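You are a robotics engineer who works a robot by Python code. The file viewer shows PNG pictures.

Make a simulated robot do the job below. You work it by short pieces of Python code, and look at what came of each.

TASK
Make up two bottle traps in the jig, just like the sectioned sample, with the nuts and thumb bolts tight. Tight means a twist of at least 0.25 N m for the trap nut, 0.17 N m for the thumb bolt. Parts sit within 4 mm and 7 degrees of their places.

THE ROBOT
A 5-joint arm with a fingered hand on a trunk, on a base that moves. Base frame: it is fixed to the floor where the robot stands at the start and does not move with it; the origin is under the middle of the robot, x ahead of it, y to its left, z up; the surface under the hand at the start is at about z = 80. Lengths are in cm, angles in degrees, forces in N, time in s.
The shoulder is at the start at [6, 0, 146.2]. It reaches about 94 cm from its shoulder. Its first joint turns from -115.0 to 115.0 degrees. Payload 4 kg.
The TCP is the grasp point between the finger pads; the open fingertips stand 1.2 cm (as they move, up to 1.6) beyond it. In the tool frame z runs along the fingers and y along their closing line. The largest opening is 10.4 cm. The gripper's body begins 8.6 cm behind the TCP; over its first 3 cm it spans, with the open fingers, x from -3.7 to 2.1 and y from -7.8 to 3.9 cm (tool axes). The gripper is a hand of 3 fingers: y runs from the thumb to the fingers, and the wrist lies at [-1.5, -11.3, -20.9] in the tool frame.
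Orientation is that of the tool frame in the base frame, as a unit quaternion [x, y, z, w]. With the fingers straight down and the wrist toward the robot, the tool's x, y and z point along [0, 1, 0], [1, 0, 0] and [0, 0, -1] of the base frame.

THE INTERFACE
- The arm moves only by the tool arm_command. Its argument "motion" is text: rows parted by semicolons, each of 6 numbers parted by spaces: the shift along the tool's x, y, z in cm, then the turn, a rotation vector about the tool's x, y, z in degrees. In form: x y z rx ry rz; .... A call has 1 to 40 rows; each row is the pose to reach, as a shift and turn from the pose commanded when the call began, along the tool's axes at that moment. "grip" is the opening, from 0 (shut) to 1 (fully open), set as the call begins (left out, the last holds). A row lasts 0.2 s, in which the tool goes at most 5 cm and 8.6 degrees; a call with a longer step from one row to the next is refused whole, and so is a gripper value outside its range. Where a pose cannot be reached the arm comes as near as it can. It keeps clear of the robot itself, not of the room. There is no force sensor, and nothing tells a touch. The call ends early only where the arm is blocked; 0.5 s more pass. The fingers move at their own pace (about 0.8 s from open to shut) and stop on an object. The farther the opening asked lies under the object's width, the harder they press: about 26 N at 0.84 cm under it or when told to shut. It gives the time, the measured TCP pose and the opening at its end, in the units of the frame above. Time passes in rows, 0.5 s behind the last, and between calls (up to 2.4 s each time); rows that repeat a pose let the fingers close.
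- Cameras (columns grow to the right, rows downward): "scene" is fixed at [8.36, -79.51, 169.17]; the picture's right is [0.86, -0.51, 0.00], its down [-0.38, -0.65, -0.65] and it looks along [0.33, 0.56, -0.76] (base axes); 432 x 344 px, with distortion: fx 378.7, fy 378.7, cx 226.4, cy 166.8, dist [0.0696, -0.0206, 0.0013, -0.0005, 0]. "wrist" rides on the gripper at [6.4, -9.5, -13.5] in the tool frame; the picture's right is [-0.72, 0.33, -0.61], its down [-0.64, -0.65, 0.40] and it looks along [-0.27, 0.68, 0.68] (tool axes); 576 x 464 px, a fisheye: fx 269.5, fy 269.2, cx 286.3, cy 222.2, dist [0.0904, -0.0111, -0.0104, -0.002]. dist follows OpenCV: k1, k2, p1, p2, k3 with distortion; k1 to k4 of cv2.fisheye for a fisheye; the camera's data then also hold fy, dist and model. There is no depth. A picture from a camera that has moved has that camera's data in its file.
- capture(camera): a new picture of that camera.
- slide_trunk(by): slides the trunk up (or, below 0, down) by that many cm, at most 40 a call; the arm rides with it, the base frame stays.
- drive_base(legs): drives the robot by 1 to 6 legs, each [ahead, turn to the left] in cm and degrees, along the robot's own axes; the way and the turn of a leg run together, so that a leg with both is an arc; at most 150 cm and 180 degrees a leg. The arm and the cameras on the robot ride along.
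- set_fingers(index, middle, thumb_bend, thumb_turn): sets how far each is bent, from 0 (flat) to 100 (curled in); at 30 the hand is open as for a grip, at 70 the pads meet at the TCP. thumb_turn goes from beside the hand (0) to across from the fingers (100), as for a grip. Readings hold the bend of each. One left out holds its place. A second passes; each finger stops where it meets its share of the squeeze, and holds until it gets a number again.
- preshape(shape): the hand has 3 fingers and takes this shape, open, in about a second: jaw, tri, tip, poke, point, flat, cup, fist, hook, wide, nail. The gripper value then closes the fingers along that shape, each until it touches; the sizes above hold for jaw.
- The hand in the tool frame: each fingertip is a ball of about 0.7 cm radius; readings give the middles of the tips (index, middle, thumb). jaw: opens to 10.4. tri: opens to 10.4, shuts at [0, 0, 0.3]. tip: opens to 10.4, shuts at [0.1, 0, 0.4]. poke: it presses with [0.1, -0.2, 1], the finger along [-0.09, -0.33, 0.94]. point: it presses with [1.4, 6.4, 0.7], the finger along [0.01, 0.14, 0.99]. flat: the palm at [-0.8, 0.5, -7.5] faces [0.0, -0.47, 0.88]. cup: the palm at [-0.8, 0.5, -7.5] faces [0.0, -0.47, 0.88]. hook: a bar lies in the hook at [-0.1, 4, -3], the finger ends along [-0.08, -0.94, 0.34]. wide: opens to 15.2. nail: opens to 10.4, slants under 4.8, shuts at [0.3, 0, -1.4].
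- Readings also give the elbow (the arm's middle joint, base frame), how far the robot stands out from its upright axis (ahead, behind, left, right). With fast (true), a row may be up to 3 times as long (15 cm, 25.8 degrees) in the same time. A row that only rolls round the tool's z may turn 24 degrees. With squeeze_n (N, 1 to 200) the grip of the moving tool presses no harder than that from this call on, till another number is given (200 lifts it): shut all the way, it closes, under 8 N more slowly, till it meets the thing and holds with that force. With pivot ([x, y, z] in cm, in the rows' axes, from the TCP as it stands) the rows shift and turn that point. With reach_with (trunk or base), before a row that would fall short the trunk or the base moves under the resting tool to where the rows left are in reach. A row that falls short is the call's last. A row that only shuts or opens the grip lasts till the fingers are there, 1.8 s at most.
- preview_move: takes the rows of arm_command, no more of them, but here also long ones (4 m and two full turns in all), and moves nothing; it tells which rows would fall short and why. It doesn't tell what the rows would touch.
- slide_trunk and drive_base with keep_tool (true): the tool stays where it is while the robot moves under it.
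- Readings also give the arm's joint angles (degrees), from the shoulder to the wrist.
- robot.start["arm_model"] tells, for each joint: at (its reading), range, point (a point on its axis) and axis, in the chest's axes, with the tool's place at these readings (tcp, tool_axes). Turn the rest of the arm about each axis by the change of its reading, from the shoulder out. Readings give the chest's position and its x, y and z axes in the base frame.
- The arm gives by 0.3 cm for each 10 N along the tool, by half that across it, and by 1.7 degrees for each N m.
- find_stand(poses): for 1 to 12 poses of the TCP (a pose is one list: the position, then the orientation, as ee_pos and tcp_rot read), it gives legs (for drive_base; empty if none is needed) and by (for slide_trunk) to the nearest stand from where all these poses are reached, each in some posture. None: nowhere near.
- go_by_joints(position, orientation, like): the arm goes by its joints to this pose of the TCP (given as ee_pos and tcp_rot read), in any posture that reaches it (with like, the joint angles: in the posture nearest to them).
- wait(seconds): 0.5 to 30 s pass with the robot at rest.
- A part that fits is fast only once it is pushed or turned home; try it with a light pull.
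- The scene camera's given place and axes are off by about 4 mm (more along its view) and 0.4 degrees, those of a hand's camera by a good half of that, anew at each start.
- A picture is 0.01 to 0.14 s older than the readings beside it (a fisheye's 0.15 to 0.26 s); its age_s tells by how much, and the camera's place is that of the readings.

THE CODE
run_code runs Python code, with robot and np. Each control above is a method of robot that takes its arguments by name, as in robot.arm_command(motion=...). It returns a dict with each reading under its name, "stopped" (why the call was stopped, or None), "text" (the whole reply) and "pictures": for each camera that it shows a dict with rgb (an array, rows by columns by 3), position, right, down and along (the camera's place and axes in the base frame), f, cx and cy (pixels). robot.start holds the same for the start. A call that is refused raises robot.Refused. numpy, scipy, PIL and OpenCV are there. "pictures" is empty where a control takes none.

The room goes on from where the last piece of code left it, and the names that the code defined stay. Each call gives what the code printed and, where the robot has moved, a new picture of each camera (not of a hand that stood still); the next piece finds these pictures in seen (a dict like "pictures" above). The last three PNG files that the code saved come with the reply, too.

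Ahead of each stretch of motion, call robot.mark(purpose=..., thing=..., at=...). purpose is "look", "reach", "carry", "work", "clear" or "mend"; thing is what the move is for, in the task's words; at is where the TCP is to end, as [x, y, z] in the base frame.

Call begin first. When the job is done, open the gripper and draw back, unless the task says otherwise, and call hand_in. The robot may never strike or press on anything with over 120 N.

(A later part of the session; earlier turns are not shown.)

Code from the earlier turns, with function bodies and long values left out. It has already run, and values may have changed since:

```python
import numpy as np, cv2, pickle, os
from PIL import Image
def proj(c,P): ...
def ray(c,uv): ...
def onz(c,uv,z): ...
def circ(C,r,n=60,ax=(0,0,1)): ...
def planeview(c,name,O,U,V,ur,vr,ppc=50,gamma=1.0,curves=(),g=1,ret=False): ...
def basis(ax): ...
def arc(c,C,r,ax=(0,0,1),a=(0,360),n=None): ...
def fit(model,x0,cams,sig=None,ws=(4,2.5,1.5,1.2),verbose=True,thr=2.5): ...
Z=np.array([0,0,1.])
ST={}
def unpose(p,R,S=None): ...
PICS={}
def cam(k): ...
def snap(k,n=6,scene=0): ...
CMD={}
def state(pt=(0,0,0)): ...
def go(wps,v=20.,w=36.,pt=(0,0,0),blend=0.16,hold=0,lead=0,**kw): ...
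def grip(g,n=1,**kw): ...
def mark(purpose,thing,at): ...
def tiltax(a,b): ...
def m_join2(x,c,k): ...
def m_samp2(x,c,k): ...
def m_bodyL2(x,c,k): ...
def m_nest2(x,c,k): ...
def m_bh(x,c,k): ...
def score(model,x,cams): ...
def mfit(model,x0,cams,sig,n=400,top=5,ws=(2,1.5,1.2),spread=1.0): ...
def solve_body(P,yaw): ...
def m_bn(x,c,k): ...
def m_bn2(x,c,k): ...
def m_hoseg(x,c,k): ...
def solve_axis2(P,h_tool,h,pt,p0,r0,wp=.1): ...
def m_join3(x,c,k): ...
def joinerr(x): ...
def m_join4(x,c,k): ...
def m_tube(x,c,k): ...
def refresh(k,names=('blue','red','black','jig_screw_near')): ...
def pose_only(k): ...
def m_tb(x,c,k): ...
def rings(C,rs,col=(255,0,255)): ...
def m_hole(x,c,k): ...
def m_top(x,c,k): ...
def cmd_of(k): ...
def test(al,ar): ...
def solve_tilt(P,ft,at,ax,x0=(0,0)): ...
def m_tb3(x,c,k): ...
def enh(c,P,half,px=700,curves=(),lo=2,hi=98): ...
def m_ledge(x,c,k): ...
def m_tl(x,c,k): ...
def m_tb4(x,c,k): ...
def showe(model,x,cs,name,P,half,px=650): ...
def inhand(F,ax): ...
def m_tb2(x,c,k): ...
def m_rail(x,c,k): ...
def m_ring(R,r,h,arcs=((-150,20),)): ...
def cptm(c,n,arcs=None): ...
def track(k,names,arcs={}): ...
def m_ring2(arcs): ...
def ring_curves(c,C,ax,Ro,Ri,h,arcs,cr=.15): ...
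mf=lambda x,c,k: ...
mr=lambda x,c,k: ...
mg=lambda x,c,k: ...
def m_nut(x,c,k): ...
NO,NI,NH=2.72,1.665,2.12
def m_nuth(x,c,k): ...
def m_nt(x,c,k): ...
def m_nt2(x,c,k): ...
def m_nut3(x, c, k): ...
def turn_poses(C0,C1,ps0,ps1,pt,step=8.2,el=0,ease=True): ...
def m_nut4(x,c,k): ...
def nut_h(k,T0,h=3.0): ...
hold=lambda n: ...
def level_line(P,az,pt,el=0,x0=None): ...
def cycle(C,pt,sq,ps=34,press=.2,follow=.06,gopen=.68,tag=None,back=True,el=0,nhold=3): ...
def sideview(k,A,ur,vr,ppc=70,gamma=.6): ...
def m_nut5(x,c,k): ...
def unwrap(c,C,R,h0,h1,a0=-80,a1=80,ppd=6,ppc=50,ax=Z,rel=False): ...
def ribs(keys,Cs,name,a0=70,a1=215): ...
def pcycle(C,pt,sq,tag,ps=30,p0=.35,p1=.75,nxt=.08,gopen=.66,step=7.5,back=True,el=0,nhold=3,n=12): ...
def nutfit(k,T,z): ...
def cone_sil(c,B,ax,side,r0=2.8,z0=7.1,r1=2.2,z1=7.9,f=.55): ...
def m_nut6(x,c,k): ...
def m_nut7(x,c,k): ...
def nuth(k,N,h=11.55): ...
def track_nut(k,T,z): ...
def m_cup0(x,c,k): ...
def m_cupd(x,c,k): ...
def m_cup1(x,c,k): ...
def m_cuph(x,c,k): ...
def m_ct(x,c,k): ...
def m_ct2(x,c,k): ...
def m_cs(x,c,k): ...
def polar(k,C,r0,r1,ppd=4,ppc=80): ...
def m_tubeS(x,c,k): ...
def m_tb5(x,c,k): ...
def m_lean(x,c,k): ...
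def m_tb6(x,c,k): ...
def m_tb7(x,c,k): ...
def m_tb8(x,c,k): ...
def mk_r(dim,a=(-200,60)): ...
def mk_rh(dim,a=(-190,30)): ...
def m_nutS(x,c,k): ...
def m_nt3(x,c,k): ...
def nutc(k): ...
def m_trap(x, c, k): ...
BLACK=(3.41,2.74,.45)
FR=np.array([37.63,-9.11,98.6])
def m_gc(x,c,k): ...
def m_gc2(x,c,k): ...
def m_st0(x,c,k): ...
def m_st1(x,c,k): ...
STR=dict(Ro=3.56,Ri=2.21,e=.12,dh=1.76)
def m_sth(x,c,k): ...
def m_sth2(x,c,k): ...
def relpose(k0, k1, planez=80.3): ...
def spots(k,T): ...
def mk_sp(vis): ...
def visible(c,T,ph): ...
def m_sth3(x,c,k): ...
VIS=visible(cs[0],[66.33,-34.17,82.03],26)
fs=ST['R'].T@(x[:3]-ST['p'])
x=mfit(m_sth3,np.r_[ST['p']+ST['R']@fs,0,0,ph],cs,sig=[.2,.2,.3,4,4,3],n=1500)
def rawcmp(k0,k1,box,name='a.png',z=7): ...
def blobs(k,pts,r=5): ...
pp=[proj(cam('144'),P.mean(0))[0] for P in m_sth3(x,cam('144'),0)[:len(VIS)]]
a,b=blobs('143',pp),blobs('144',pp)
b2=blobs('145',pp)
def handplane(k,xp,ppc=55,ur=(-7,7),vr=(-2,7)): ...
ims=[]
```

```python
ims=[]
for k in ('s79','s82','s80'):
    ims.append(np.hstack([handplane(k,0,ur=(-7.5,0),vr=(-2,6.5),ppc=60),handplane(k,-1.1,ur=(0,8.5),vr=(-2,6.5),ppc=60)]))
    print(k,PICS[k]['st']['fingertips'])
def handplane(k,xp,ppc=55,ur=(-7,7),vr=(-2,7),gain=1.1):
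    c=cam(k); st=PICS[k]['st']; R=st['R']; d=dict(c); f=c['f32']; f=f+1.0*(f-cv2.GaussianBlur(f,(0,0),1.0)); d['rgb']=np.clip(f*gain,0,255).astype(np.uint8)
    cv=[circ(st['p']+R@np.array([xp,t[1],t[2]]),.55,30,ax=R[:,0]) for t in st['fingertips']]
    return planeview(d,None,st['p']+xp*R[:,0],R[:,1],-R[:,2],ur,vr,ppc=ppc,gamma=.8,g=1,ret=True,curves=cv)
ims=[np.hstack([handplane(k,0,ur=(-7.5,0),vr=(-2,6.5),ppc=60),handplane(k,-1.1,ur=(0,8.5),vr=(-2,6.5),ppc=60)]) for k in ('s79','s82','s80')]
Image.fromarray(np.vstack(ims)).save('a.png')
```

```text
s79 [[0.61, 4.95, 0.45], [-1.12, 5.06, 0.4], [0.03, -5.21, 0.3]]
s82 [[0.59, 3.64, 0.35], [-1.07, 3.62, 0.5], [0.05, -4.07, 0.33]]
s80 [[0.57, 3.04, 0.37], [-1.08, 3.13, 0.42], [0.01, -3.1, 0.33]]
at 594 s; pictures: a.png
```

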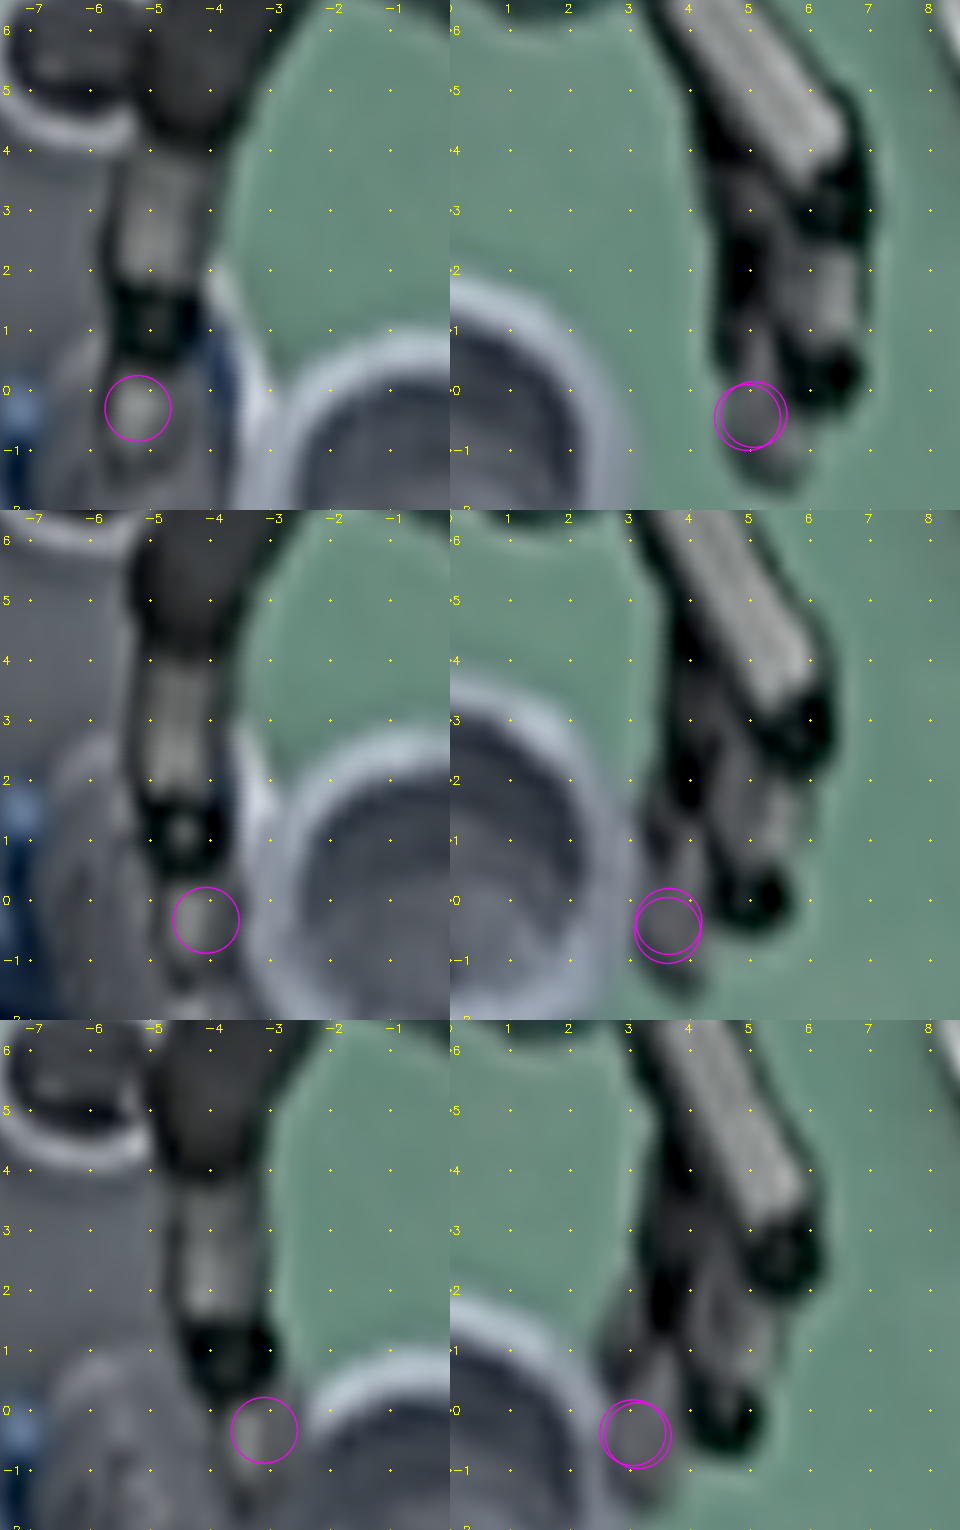

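```python
def m_sts(x,c,k):
    T=np.array(x[:3]); return [arc(c,T-.12*Z,3.56,a=(80,280)),arc(c,T,2.15,a=(100,260))]
a=fit(m_sts,[64.87,-34.08,82.01],[cam('s135')],sig=[.4,.4,.001],ws=(2,1.5,1.2))
snap('146',1,scene=10); P0=onz(cam('s146'),(313,184),82.0); print(P0)
b=mfit(m_sts,P0,[cam('s146')],sig=[.6,.6,.001],n=300); SR=b+([64.87,-34.08,82.01]-a); print(SR)
mark('mend','strainer',SR)
PS=-4.5; PTS=(-.2,-.15,-.15)
go([((56,-24,86.5),PS,0),(SR+2.8*Z,PS,0,12)],pt=PTS,grip=.84,v=20)
c=snap('147',12); cs=[cam('147')]
x=mfit(m_sth,np.r_[SR,0,0],cs,sig=[.4,.4,.06,.5,.5],n=1500); ph=spots('147',x[:3]); VIS=visible(c,x[:3],ph)
x=mfit(m_sth3,np.r_[x,ph],cs,sig=[.1,.1,.06,.5,.5,4],n=500); print(ST['R'].T@(x[:3]-ST['p']))
showe(m_sth3,x,cs,'a.png',x[:3],5.5,600)
```

```text
fit [64.805, -34.072, 82.01] sd [0.05, 0.05, 0.0] med px [[0.17, 0.16]]
[ 64.92 -32.67  82.  ]
fit [64.775, -32.401, 82.0] sd [0.05, 0.05, 0.0] med px [[0.11, 0.09]]
[ 64.84 -32.41  82.  ]
t 597.7 stop=None p [ 65.25 -32.44  84.55] off [ 0.17 -0.12 -0.11] rot [-0.14  0.01  0.15] w 8.77 bend [37.0, 37.0, 36.0, 98.0] tips [[0.57, 5.13, 0.41], [-1.08, 4.98, 0.31], [-0.04, -5.21, 0.31]]
fit [65.059, -32.584, 82.034, 0.163, 0.162] sd [0.03, 0.03, 0.05, 0.39, 0.34] med px [[0.5, 0.34, 0.23, 0.12]]
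fit [65.05, -32.569, 82.058, 0.308, 0.309, 15.763] sd [0.02, 0.03, 0.04, 0.35, 0.28, 0.59] med px [[0.09, 0.09, 0.1, 0.41, 0.38, 0.15, 0.12]]
[-0.21 -0.31  2.48]
at 598 s; pictures: scene, wrist, a.png
```

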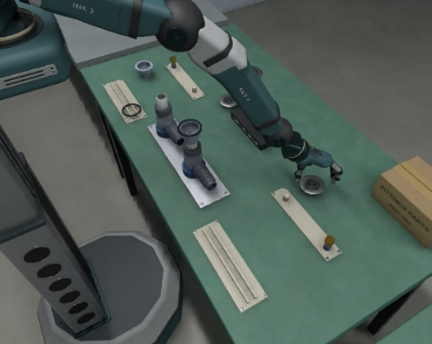

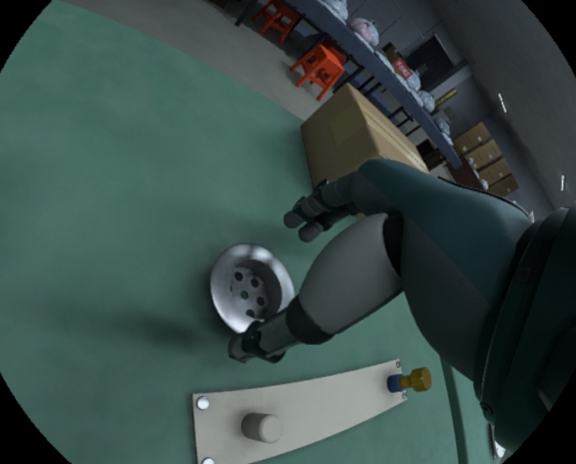

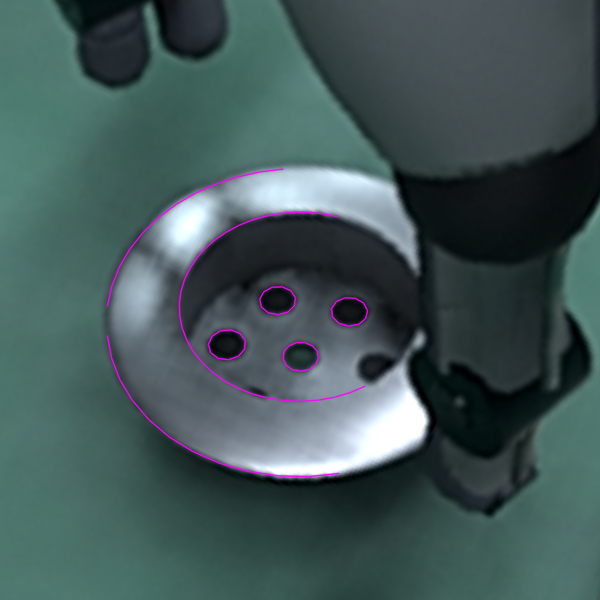

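```python
SR=x[:3].copy(); PTS=(-.15,-.15,-.15); G=np.array([64.94,-32.5,82.17])
go([(G,PS,0,4)],pt=PTS,grip=.76)
def strfit(k,T,sig=(.2,.2,.12,.7,.7,3),n=800):
    global VIS
    c=cam(k); VIS=visible(c,T,ph); x=mfit(m_sth3,np.r_[T,0,0,ph],[c],sig=list(sig),n=n); st=PICS[k]['st']
    q=st['R'].T@(x[:3]-st['p']); a=st['R'].T@tiltax(x[3],x[4]); print(k,'in hand',q,'axis',a,'top at fingers %.2f thumb %.2f'%(q[2]+3.56*a[1],q[2]-3.56*a[1])); return x
snap('148',12); x=strfit('148',SR)
showe(m_sth3,x,[cam('148')],'a.png',x[:3],5.5,600)
```

```text
t 599.7 stop=None p [ 65.2  -32.5   81.92] off [ 0.05 -0.05 -0.11] rot [-0.2   0.11  0.21] w 8.07 bend [40.0, 39.0, 39.0, 98.0] tips [[0.61, 4.72, 0.4], [-1.25, 4.72, 0.36], [-0.04, -4.67, 0.28]]
fit [64.851, -32.322, 81.861, 0.318, -0.381, 15.63] sd [0.03, 0.04, 0.06, 0.36, 0.32, 0.61] med px [[0.25, 0.14, 0.11, 0.54, 0.21, 0.25, 0.21]]
148 in hand [-0.02 -0.39  0.03] axis [-0.01  0.09 -1.  ] top at fingers 0.34 thumb -0.28
at 600 s; pictures: scene, wrist, a.png
```

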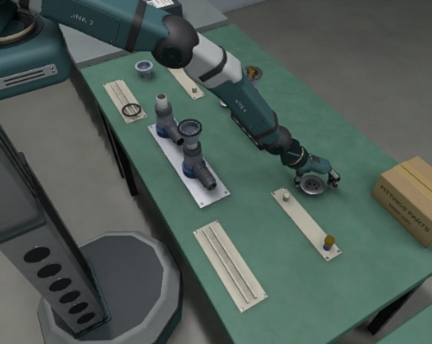

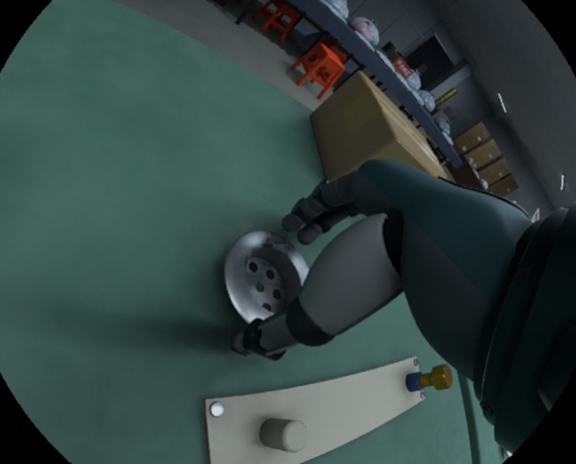

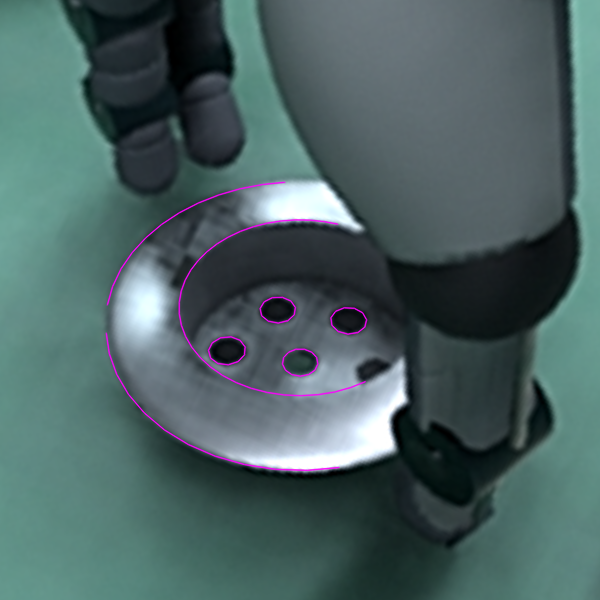

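```python
G=G+[-.03,.02,-.12]
go([(G,PS,0,1)],pt=PTS)
grip(0,n=5,squeeze_n=7.5)
snap('149',12); x=strfit('149',x[:3]+[0,0,.05],sig=(.2,.2,.2,3,3,3),n=1500)
fs=ST['R'].T@(x[:3]-ST['p']); S0=state(fs)[:3]
showe(m_sth3,x,[cam('149')],'a.png',x[:3],5.5,600)
if np.hypot(x[3],x[4])<3:
    go([(S0+[-.3,.3,1.2],PS,0,3)],pt=fs)
    snap('150',12); x=strfit('150',ST['p']+ST['R']@fs,sig=(.2,.2,.2,3,3,3),n=1500)
    pp=[proj(cam('150'),P.mean(0))[0] for P in m_sth3(x,cam('150'),0)[:len(VIS)]]
    a,b=blobs('149',pp),blobs('150',pp); print(np.round(b-a,2)); rawcmp('149','150',(205,205,335,365),'b.png',z=6)
```

```text
t 600.8 stop=None p [ 65.13 -32.48  81.84] off [ 0.01 -0.05 -0.07] rot [-0.24 -0.05  0.16] w 8.07 bend [40.0, 39.0, 39.0, 98.0] tips [[0.61, 4.72, 0.4], [-1.25, 4.72, 0.36], [-0.04, -4.67, 0.28]]
t 602.9 stop=None p [ 65.13 -32.48  81.82] off [ 0.01 -0.05 -0.09] rot [-0.24 -0.05  0.16] w 4.90 bend [52.0, 53.0, 50.0, 100.0] tips [[0.59, 2.97, 0.49], [-1.08, 2.93, 0.35], [-0.02, -3.17, 0.23]]
fit [64.84, -32.631, 81.95, 2.863, -5.469, 7.076] sd [0.05, 0.06, 0.09, 0.54, 0.49, 1.06] med px [[0.53, 0.34, 0.75, 0.16, 0.43, 0.41, 0.63]]
149 in hand [-0.28 -0.17 -0.14] axis [-0.06  0.17 -0.98] top at fingers 0.47 thumb -0.75
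at 603 s; pictures: scene, wrist, a.png
```

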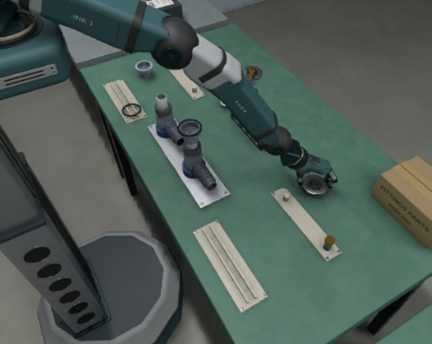

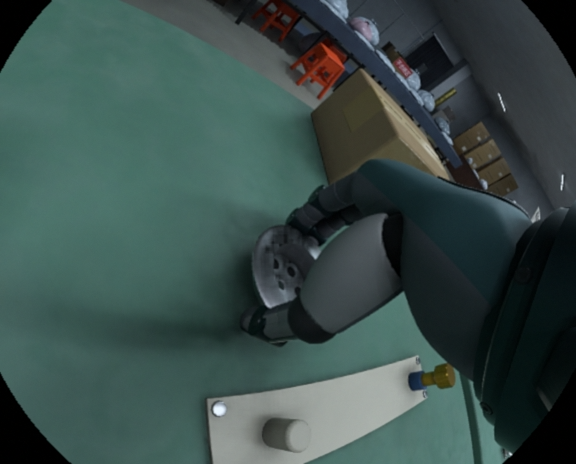

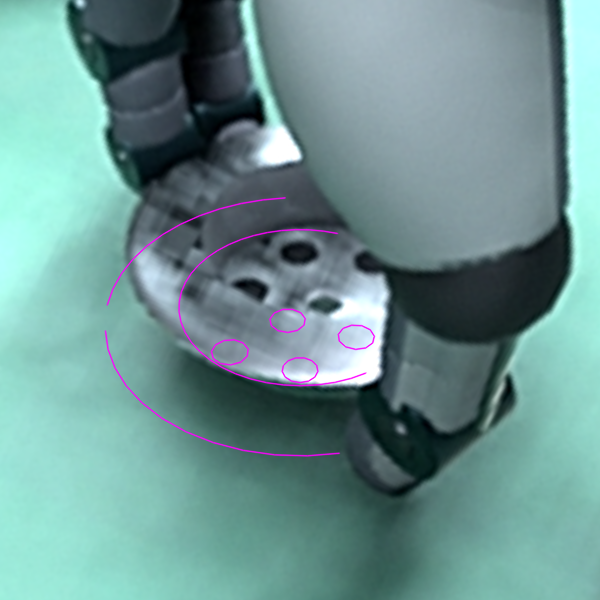

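```python
snap('149',12,scene=12); cs=[cam('149'),cam('s149')]
Image.fromarray(np.hstack([enh(c,[65,-32.5,83],6,800)[1] for c in cs])).save('b.png')
def m_sth4(x,c,k):
    T=np.array(x[:3]); ax=tiltax(x[3],x[4]); D=STR; F=T-D['dh']*ax; u,w,_=basis(ax); o=[]
    if c['model']=='radial':
        T=T+[x[6],x[7],0]; return [arc(c,T-D['e']*ax,3.56,ax,(-70,70)),arc(c,T,2.15,ax,(-70,70))]
    for i in VIS: a=np.radians(x[5]+60*i); o.append(arc(c,F+1.49*(np.cos(a)*u+np.sin(a)*w),.37,ax,(90,270),n=8))
    return o+[arc(c,T-D['e']*ax,3.55,ax,(-165,-90)),arc(c,T-(D['e']+.08)*ax,3.55,ax,(-80,10)),arc(c,T,D['Ri'],ax,(-170,10)),arc(c,F,.35,ax,(90,270),n=8)]
VIS=[0,5]
x=mfit(m_sth4,np.r_[65,-32.6,83.6,0,0,16,-.1,0],cs,sig=[.4,.4,.4,7,7,8,.1,.1],n=4000,top=12)
showe(m_sth4,x,cs,'a.png',x[:3],5.5,700); print(ST['R'].T@(x[:3]-ST['p']),ST['R'].T@tiltax(x[3],x[4]))
```

```text
fit [64.674, -33.337, 83.217, 1.101, -2.701, 16.128, -0.166, -0.057] sd [0.04, 0.05, 0.06, 0.43, 0.37, 1.01, 0.05, 0.08] med px [[0.19, 0.07, 0.35, 0.32, 0.29, 0.12], [0.18, 0.04]]
[-0.97  0.14 -1.39] [-0.03  0.12 -0.99]
at 603 s; pictures: b.png, a.png
```

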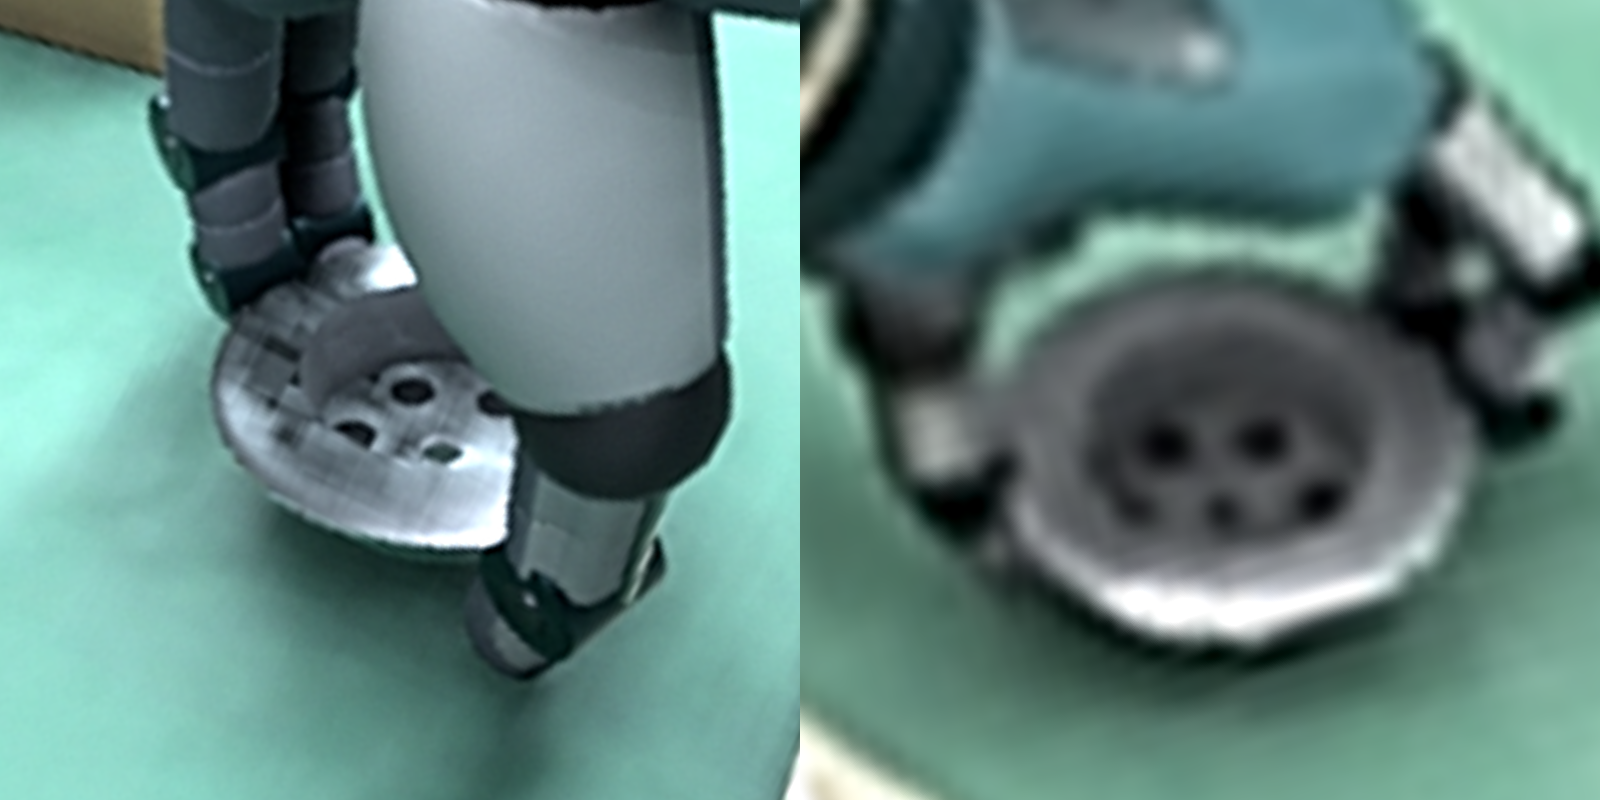

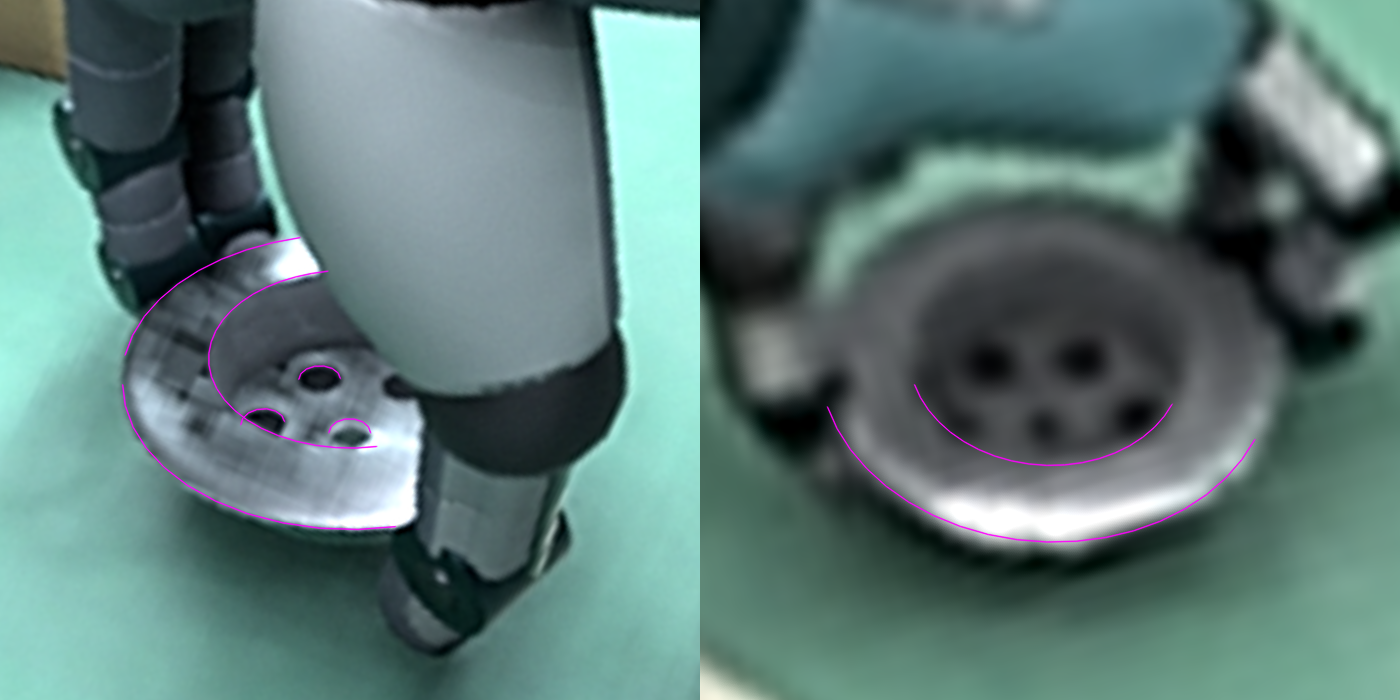

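```python
fs=ST['R'].T@(x[:3]-ST['p']); at=ST['R'].T@tiltax(x[3],x[4]); ph=x[5]; S0=state(fs)[:3]
v=solve_tilt(FR+2.5*Z,fs,at,Z,(-7,0)); print(v)
mark('carry','strainer',FR+1*Z)
go([(S0+[-2,3,.9],*v,10),((60,-25,84.5),*v),((48,-17.5,85.0),*v)],pt=fs,v=15,blend=.22)
c=snap('150',12,scene=12); cs=[cam('150'),cam('s150')]
rawcmp('149','150',(225,205,345,365),'b.png',z=6)
```

```text
[-6.99 -2.85]
t 606.9 stop=stopped in row 14: the arm was blocked; the commanded pose is now the measured one p [ 50.56 -18.44  84.95] off [ 2.2  -1.8   1.38] rot [-0.76 -1.14 -0.98] w 4.59 bend [54.0, 54.0, 50.0, 100.0] tips [[0.6, 2.88, 0.4], [-1.09, 2.78, 0.35], [0.02, -3.21, 0.34]]
  NOTE ['stopped in row 14: the arm was blocked; the commanded pose is now the measured one']
at 607 s; pictures: scene, wrist, b.png
```

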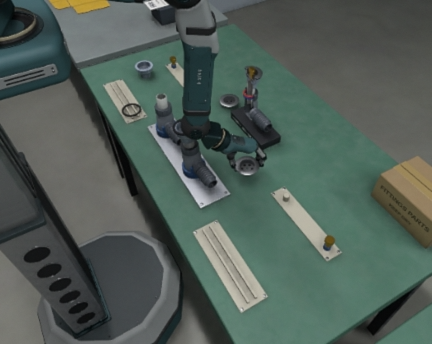

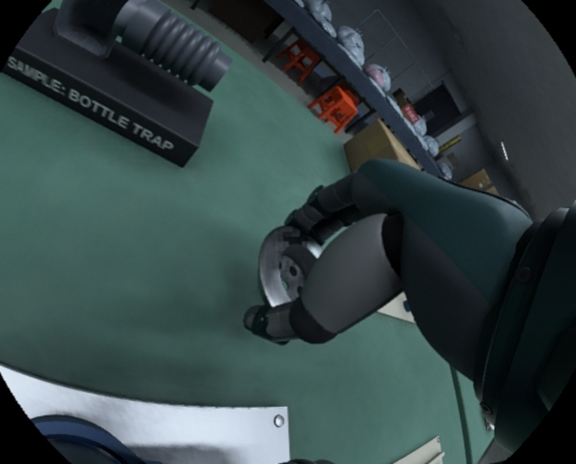

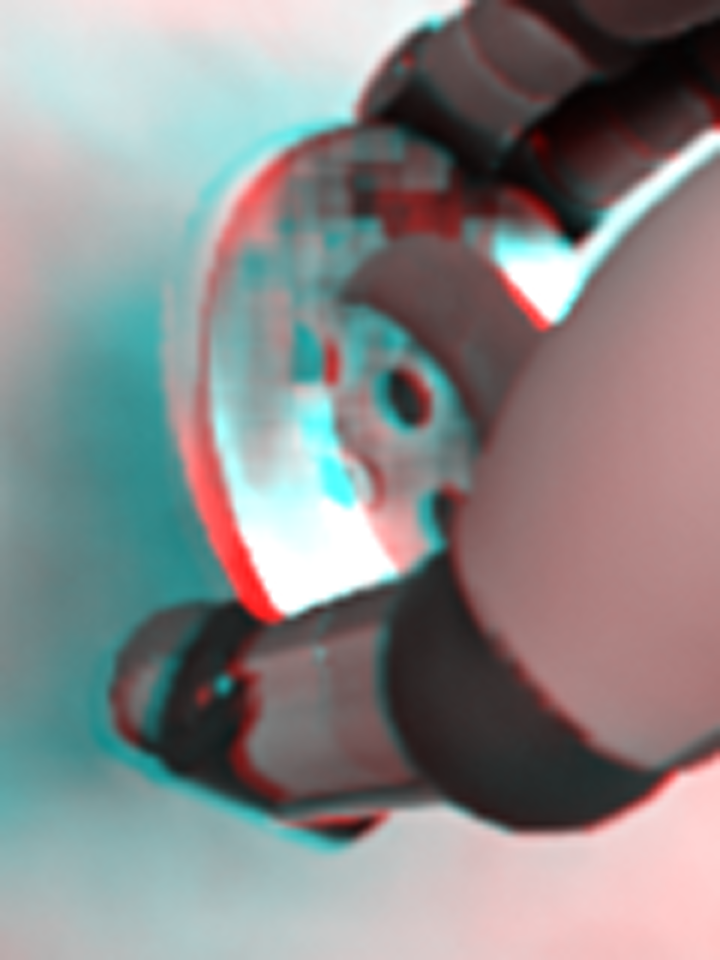

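```python
CMD_OLD=dict(CMD); CMD['p']=ST['p'].copy(); CMD['R']=ST['R'].copy()
print(unpose(CMD['p'],CMD['R']), cam('150')['position'], cam('145')['position'], CMD_OLD['p']+CMD_OLD['R']@[6.4,-9.5,-13.5])
Image.fromarray(np.hstack([enh(cam(k),[38,-9,92],14,600)[1] for k in ('s149','s146','s150')])).save('a.png')
Image.fromarray(np.hstack([enh(c,ST['p']+[0,0,1],6,700)[1] for c in cs])).save('b.png')
```

```text
(np.float64(-24.077744174538786), np.float64(-8.340765134600673), np.float64(-3.016594866756337), np.float64(-0.1783668398724551)) [42.77 -8.11 96.54] [41.66 -7.09 98.43] [40.48 -6.31 95.59]
at 607 s; pictures: a.png, b.png
```

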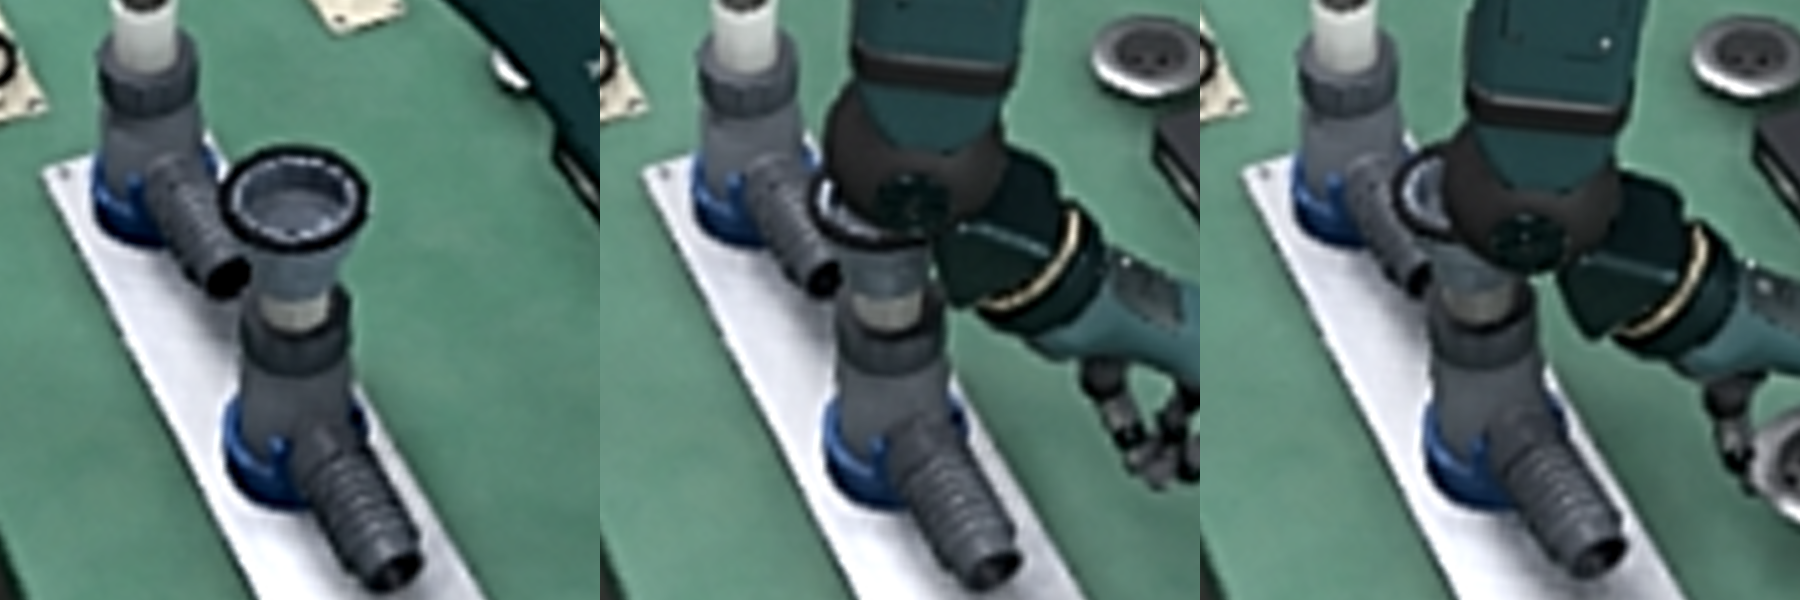

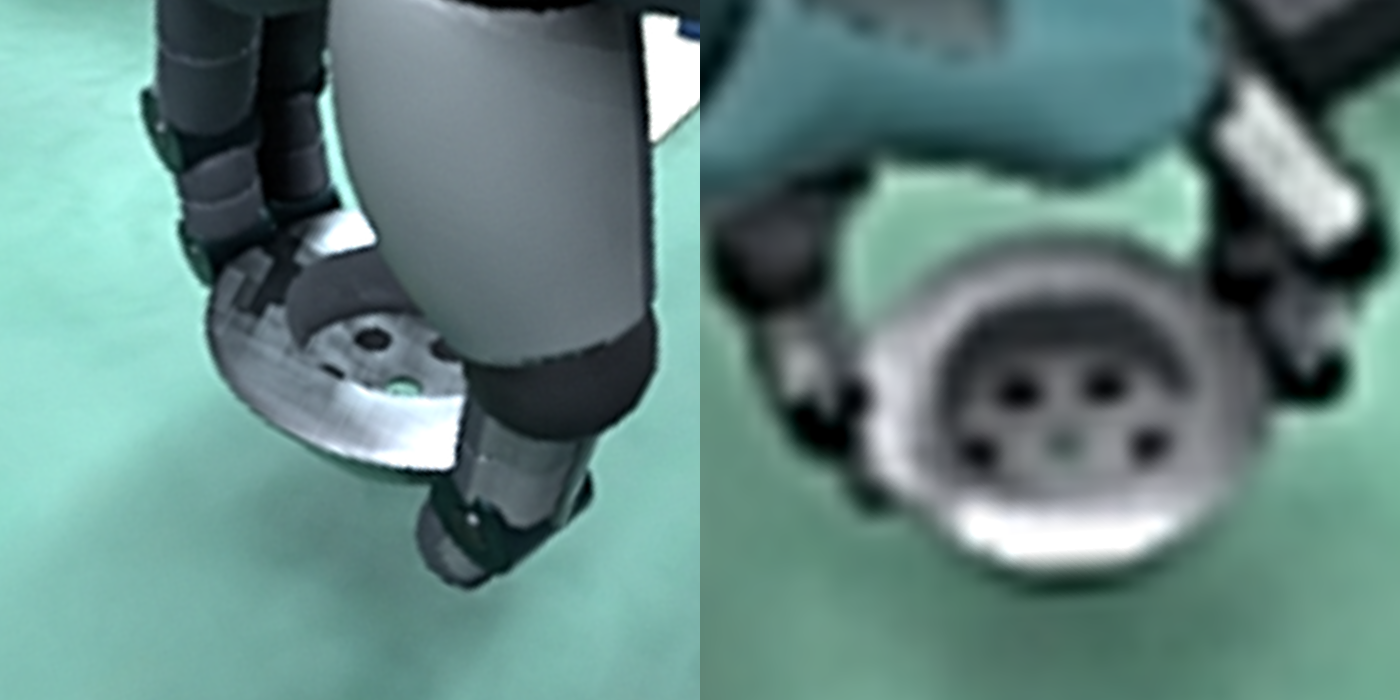

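```python
VIS=[0]
x=mfit(m_sth4,np.r_[ST['p']+ST['R']@fs,-4,-8,ph+6,-.12,-.05],cs,sig=[.3,.3,.3,6,6,8,.1,.1],n=4000,top=12)
showe(m_sth4,x,cs,'a.png',x[:3],5.5,600); fs=ST['R'].T@(x[:3]-ST['p']); at=ST['R'].T@tiltax(x[3],x[4]); print(fs,at)
print(solve_tilt([54,-23,82],fs,at,Z,(-7,0)), state(fs))
```

```text
fit [49.992, -19.464, 86.33, -2.384, -4.411, 20.955, -0.046, -0.043] sd [0.06, 0.06, 0.06, 0.47, 0.51, 1.88, 0.07, 0.08] med px [[0.15, 0.32, 0.26, 0.6, 0.23], [0.32, 0.45]]
[-1.22  0.05 -1.34] [-0.13  0.13 -0.98]
[ -8.21 -10.24] [ 49.99 -19.46  86.33  -8.34  -3.02]
at 607 s; pictures: a.png
```

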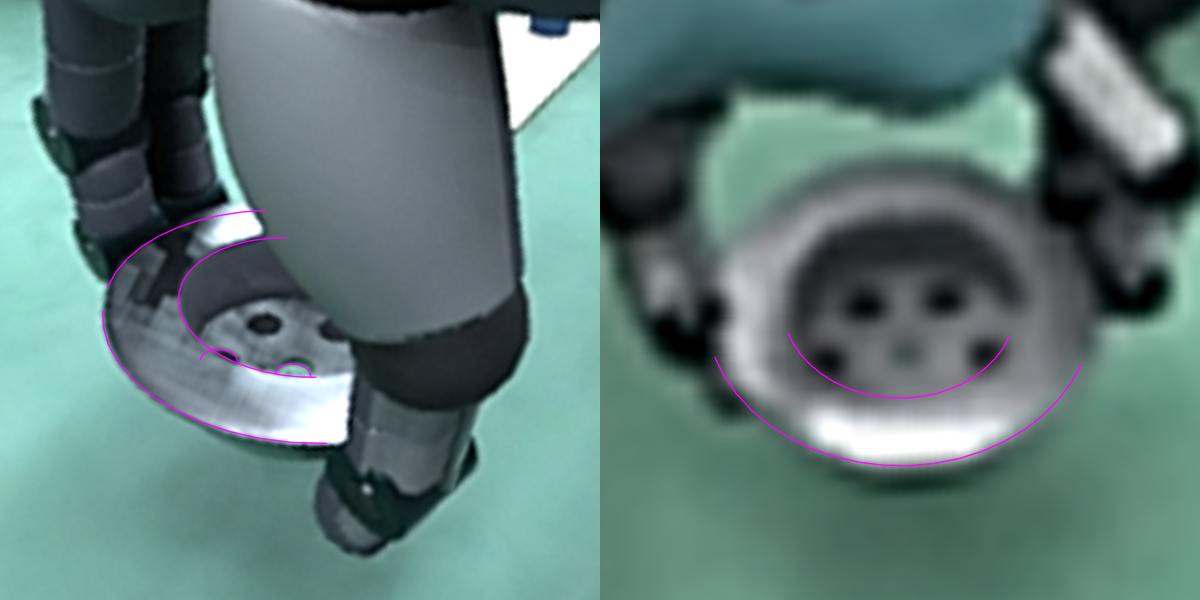

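```python
mark('mend','strainer',[55.5,-22.3,81.4])
go([((54.5,-21.4,84.6),-4,-3.5),((55.5,-22.3,82.6),-1.5,-4,6),((55.5,-22.3,81.48),-1.5,-4,3)],v=8,w=15)
grip(.66,n=3)
c=snap('151',12,scene=12); cs=[cam('151'),cam('s151')]
Image.fromarray(np.hstack([enh(cs[0],[55,-23.4,82],7,600)[1],enh(cs[1],[55,-23.4,82],7,600)[1],enh(cs[1],[38,-9,92],14,600)[1]])).save('a.png')
```

```text
t 609.4 stop=None p [ 55.53 -22.29  81.27] off [ 0.03  0.01 -0.21] rot [ 0.21 -0.02 -0.08] w 4.58 bend [54.0, 54.0, 50.0, 100.0] tips [[0.6, 2.88, 0.4], [-1.09, 2.78, 0.35], [0.01, -3.18, 0.25]]
t 610.8 stop=None p [ 55.55 -22.31  81.31] off [ 0.05 -0.01 -0.17] rot [ 0.21 -0.02 -0.08] w 6.81 bend [43.0, 43.0, 45.0, 99.0] tips [[0.7, 4.22, 0.39], [-1.09, 4.21, 0.41], [-0.01, -4.15, 0.28]]
at 611 s; pictures: scene, wrist, a.png
```

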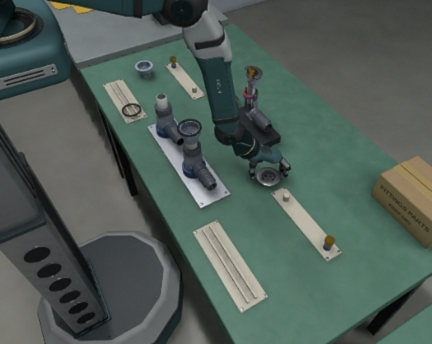

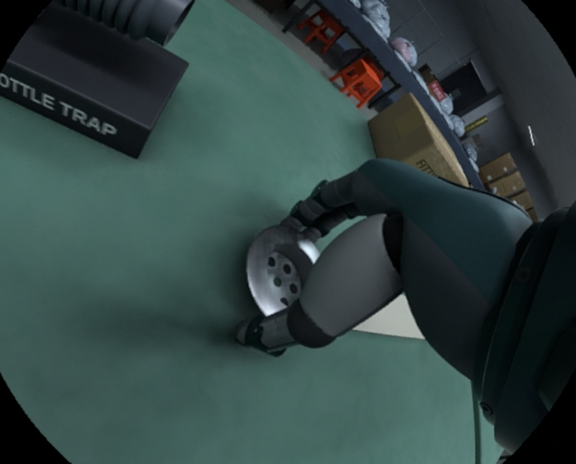

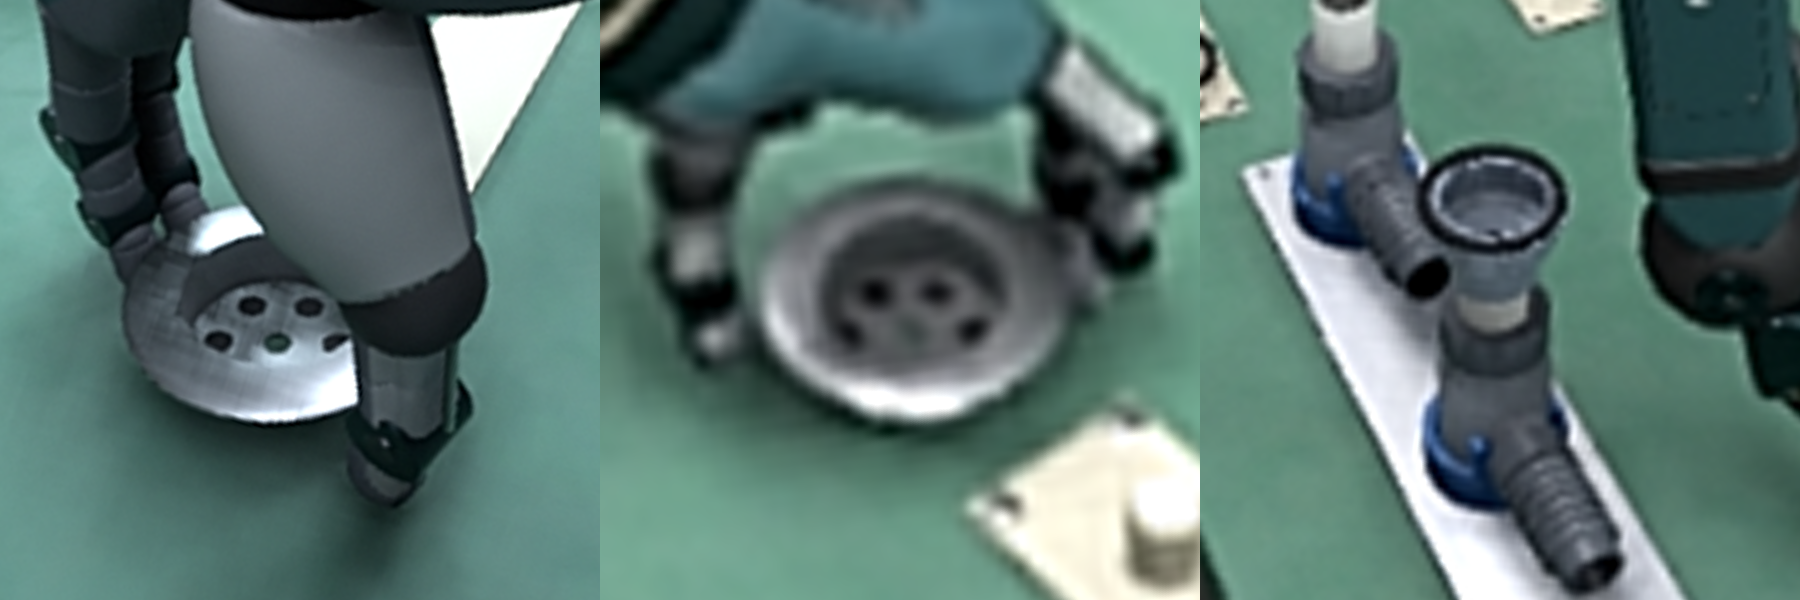

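```python
def m_top(x,c,k):
    F=np.array(x[:3]); N=np.array([x[3],x[4],x[5]])
    return ring_curves(c,F+.23*Z,Z,*BLACK,((0,360),))+[arc(c,N,NI,a=(-70,70)),arc(c,N-(NH-.05)*Z,NO,a=(-45,45))]
for k in ('s136','s149','s150','s151'):
    if k=='s150': continue
    fit(m_top,[37.63,-9.17,98.56,37.63,-9.17,92.0],[cam(k)],sig=[.3,.3,.001,.3,.3,.001],ws=(2,1.5,1.2))
Q=onz(cs[0],(285,281),80.25)
x=mfit(m_sth,np.r_[55.2,-23.3,82.02,0,0],cs[:1],sig=[.4,.4,.06,.5,.5],n=1500); ph=spots('151',x[:3]); x=strfit('151',x[:3],sig=(.1,.1,.07,.5,.5,4))
showe(m_sth3,x,cs[:1],'b.png',x[:3],5.5,600)
ims=[np.hstack([handplane(k,0,ur=(-6,1),vr=(-2,4),ppc=80) for k in kk]) for kk in (('s90','s127','s78'),('s80','s100','s82'))]
print([PICS[k]['st']['fingertips'][2] for k in ('s90','s127','s78','s80','s99','s82')])
Image.fromarray(np.vstack(ims)).save('a.png')
```

```text
fit [37.625, -9.203, 98.56, 37.678, -9.199, 92.0] sd [0.03, 0.04, 0.0, 0.07, 0.05, 0.0] med px [[0.07, 0.35, 0.05, 0.07]]
fit [37.598, -9.251, 98.56, 37.684, -9.209, 92.0] sd [0.03, 0.04, 0.0, 0.07, 0.05, 0.0] med px [[0.08, 0.31, 0.06, 0.08]]
fit [37.527, -9.191, 98.56, 37.628, -9.235, 92.0] sd [0.03, 0.04, 0.0, 0.07, 0.05, 0.0] med px [[0.08, 0.37, 0.09, 0.09]]
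fit [55.61, -23.325, 82.045, -0.066, -0.041] sd [0.03, 0.04, 0.05, 0.35, 0.31] med px [[0.74, 0.24, 0.14, 0.09]]
fit [55.595, -23.312, 82.064, 0.03, 0.093, 24.956] sd [0.03, 0.03, 0.05, 0.32, 0.25, 0.75] med px [[0.11, 0.07, 0.57, 0.18, 0.13, 0.11]]
151 in hand [-0.94  0.44 -0.71] axis [-0.04  0.02 -1.  ] top at fingers -0.62 thumb -0.79
Traceback (most recent call last):
  File "code200", line 10, in <module>
    ims=[np.hstack([handplane(k,0,ur=(-6,1),vr=(-2,4),ppc=80) for k in kk]) for kk in (('s90','s127','s78'),('s80','s100','s82'))]
                    ~~~~~~~~~^^^^^^^^^^^^^^^^^^^^^^^^^^^^^^^^
  File "code191", line 6, in handplane
    c=cam(k); st=PICS[k]['st']; R=st['R']; d=dict(c); f=c['f32']; f=f+1.0*(f-cv2.GaussianBlur(f,(0,0),1.0)); d['rgb']=np.clip(f*gain,0,255).astype(np.uint8)
KeyError: 's100'
at 611 s; pictures: b.png
```

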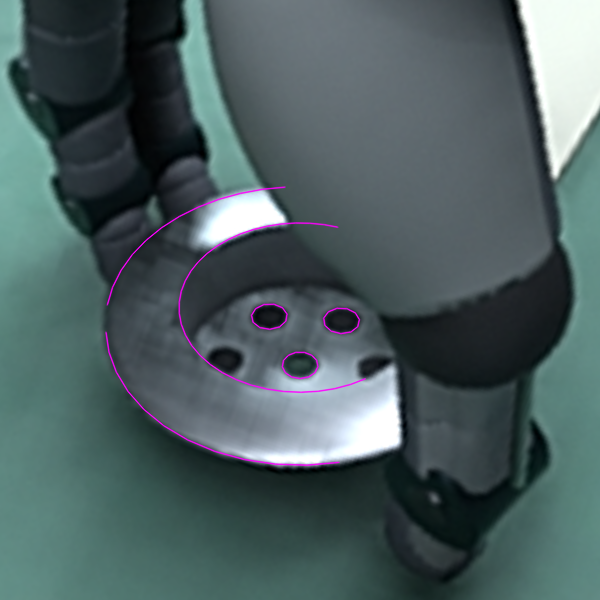

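```python
SR=x[:3].copy()
ks=('s90','s127','s78','s80','s81','s82')
ims=[np.hstack([handplane(k,0,ur=(-6,1),vr=(-2,4),ppc=80) for k in kk]) for kk in (ks[:3],ks[3:])]
print([PICS[k]['st']['fingertips'][2] for k in ks])
Image.fromarray(np.vstack(ims)).save('a.png')
# the thumb's joint pin in the hand camera, cut with the plane x=0.75
for k in ('79','143','80','103','90','127','145'):
    c=cam(k); st=PICS[k]['st']; t=np.array(st['fingertips'][2]); g=c['f32'].mean(2); g=g-cv2.GaussianBlur(g,(0,0),2.0)
    uv=proj(c,st['p']+st['R']@(t+[.75,-.6,-1.3]))[0]; u,v_=int(uv[0]),int(uv[1]); s=g[v_-9:v_+10,u-9:u+10].copy(); s[c['f32'].mean(2)[v_-9:v_+10,u-9:u+10]>150]=0
    dark=cv2.medianBlur(c['rgb'][v_-9:v_+10,u-9:u+10,0],5)<28; s[~dark]=0
    j,i=np.unravel_index(np.argmax(s),s.shape); d=st['R'].T@ray(c,(u-9+i,v_-9+j))[0]; o=st['R'].T@(c['position']-st['p']); P=o+d*(.75-o[0])/d[0]
    print(k,t,P,'slant %.0f'%np.degrees(np.arctan2(t[1]-P[1],t[2]-P[2])))
```

```text
[[0.12, -2.07, 0.25], [0.12, -1.79, 0.26], [0.18, -2.18, 0.18], [0.01, -3.1, 0.33], [0.03, -3.03, 0.22], [0.05, -4.07, 0.33]]
79 [ 0.03 -5.21  0.3 ] [ 0.75 -5.1   0.85] slant -168
143 [ 0.06 -4.09  0.26] [ 0.75 -4.43 -1.15] slant 14
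80 [ 0.01 -3.1   0.33] [ 0.75 -4.   -2.01] slant 21
103 [ 0.04 -3.33  0.31] [ 0.75 -4.16 -1.89] slant 21
90 [ 0.12 -2.07  0.25] [ 0.75 -3.13 -2.  ] slant 25
127 [ 0.12 -1.79  0.26] [ 0.75 -2.43 -1.62] slant 19
145 [ 0.03 -0.74  0.31] [ 0.75 -1.9  -2.01] slant 26
at 611 s; pictures: a.png
```

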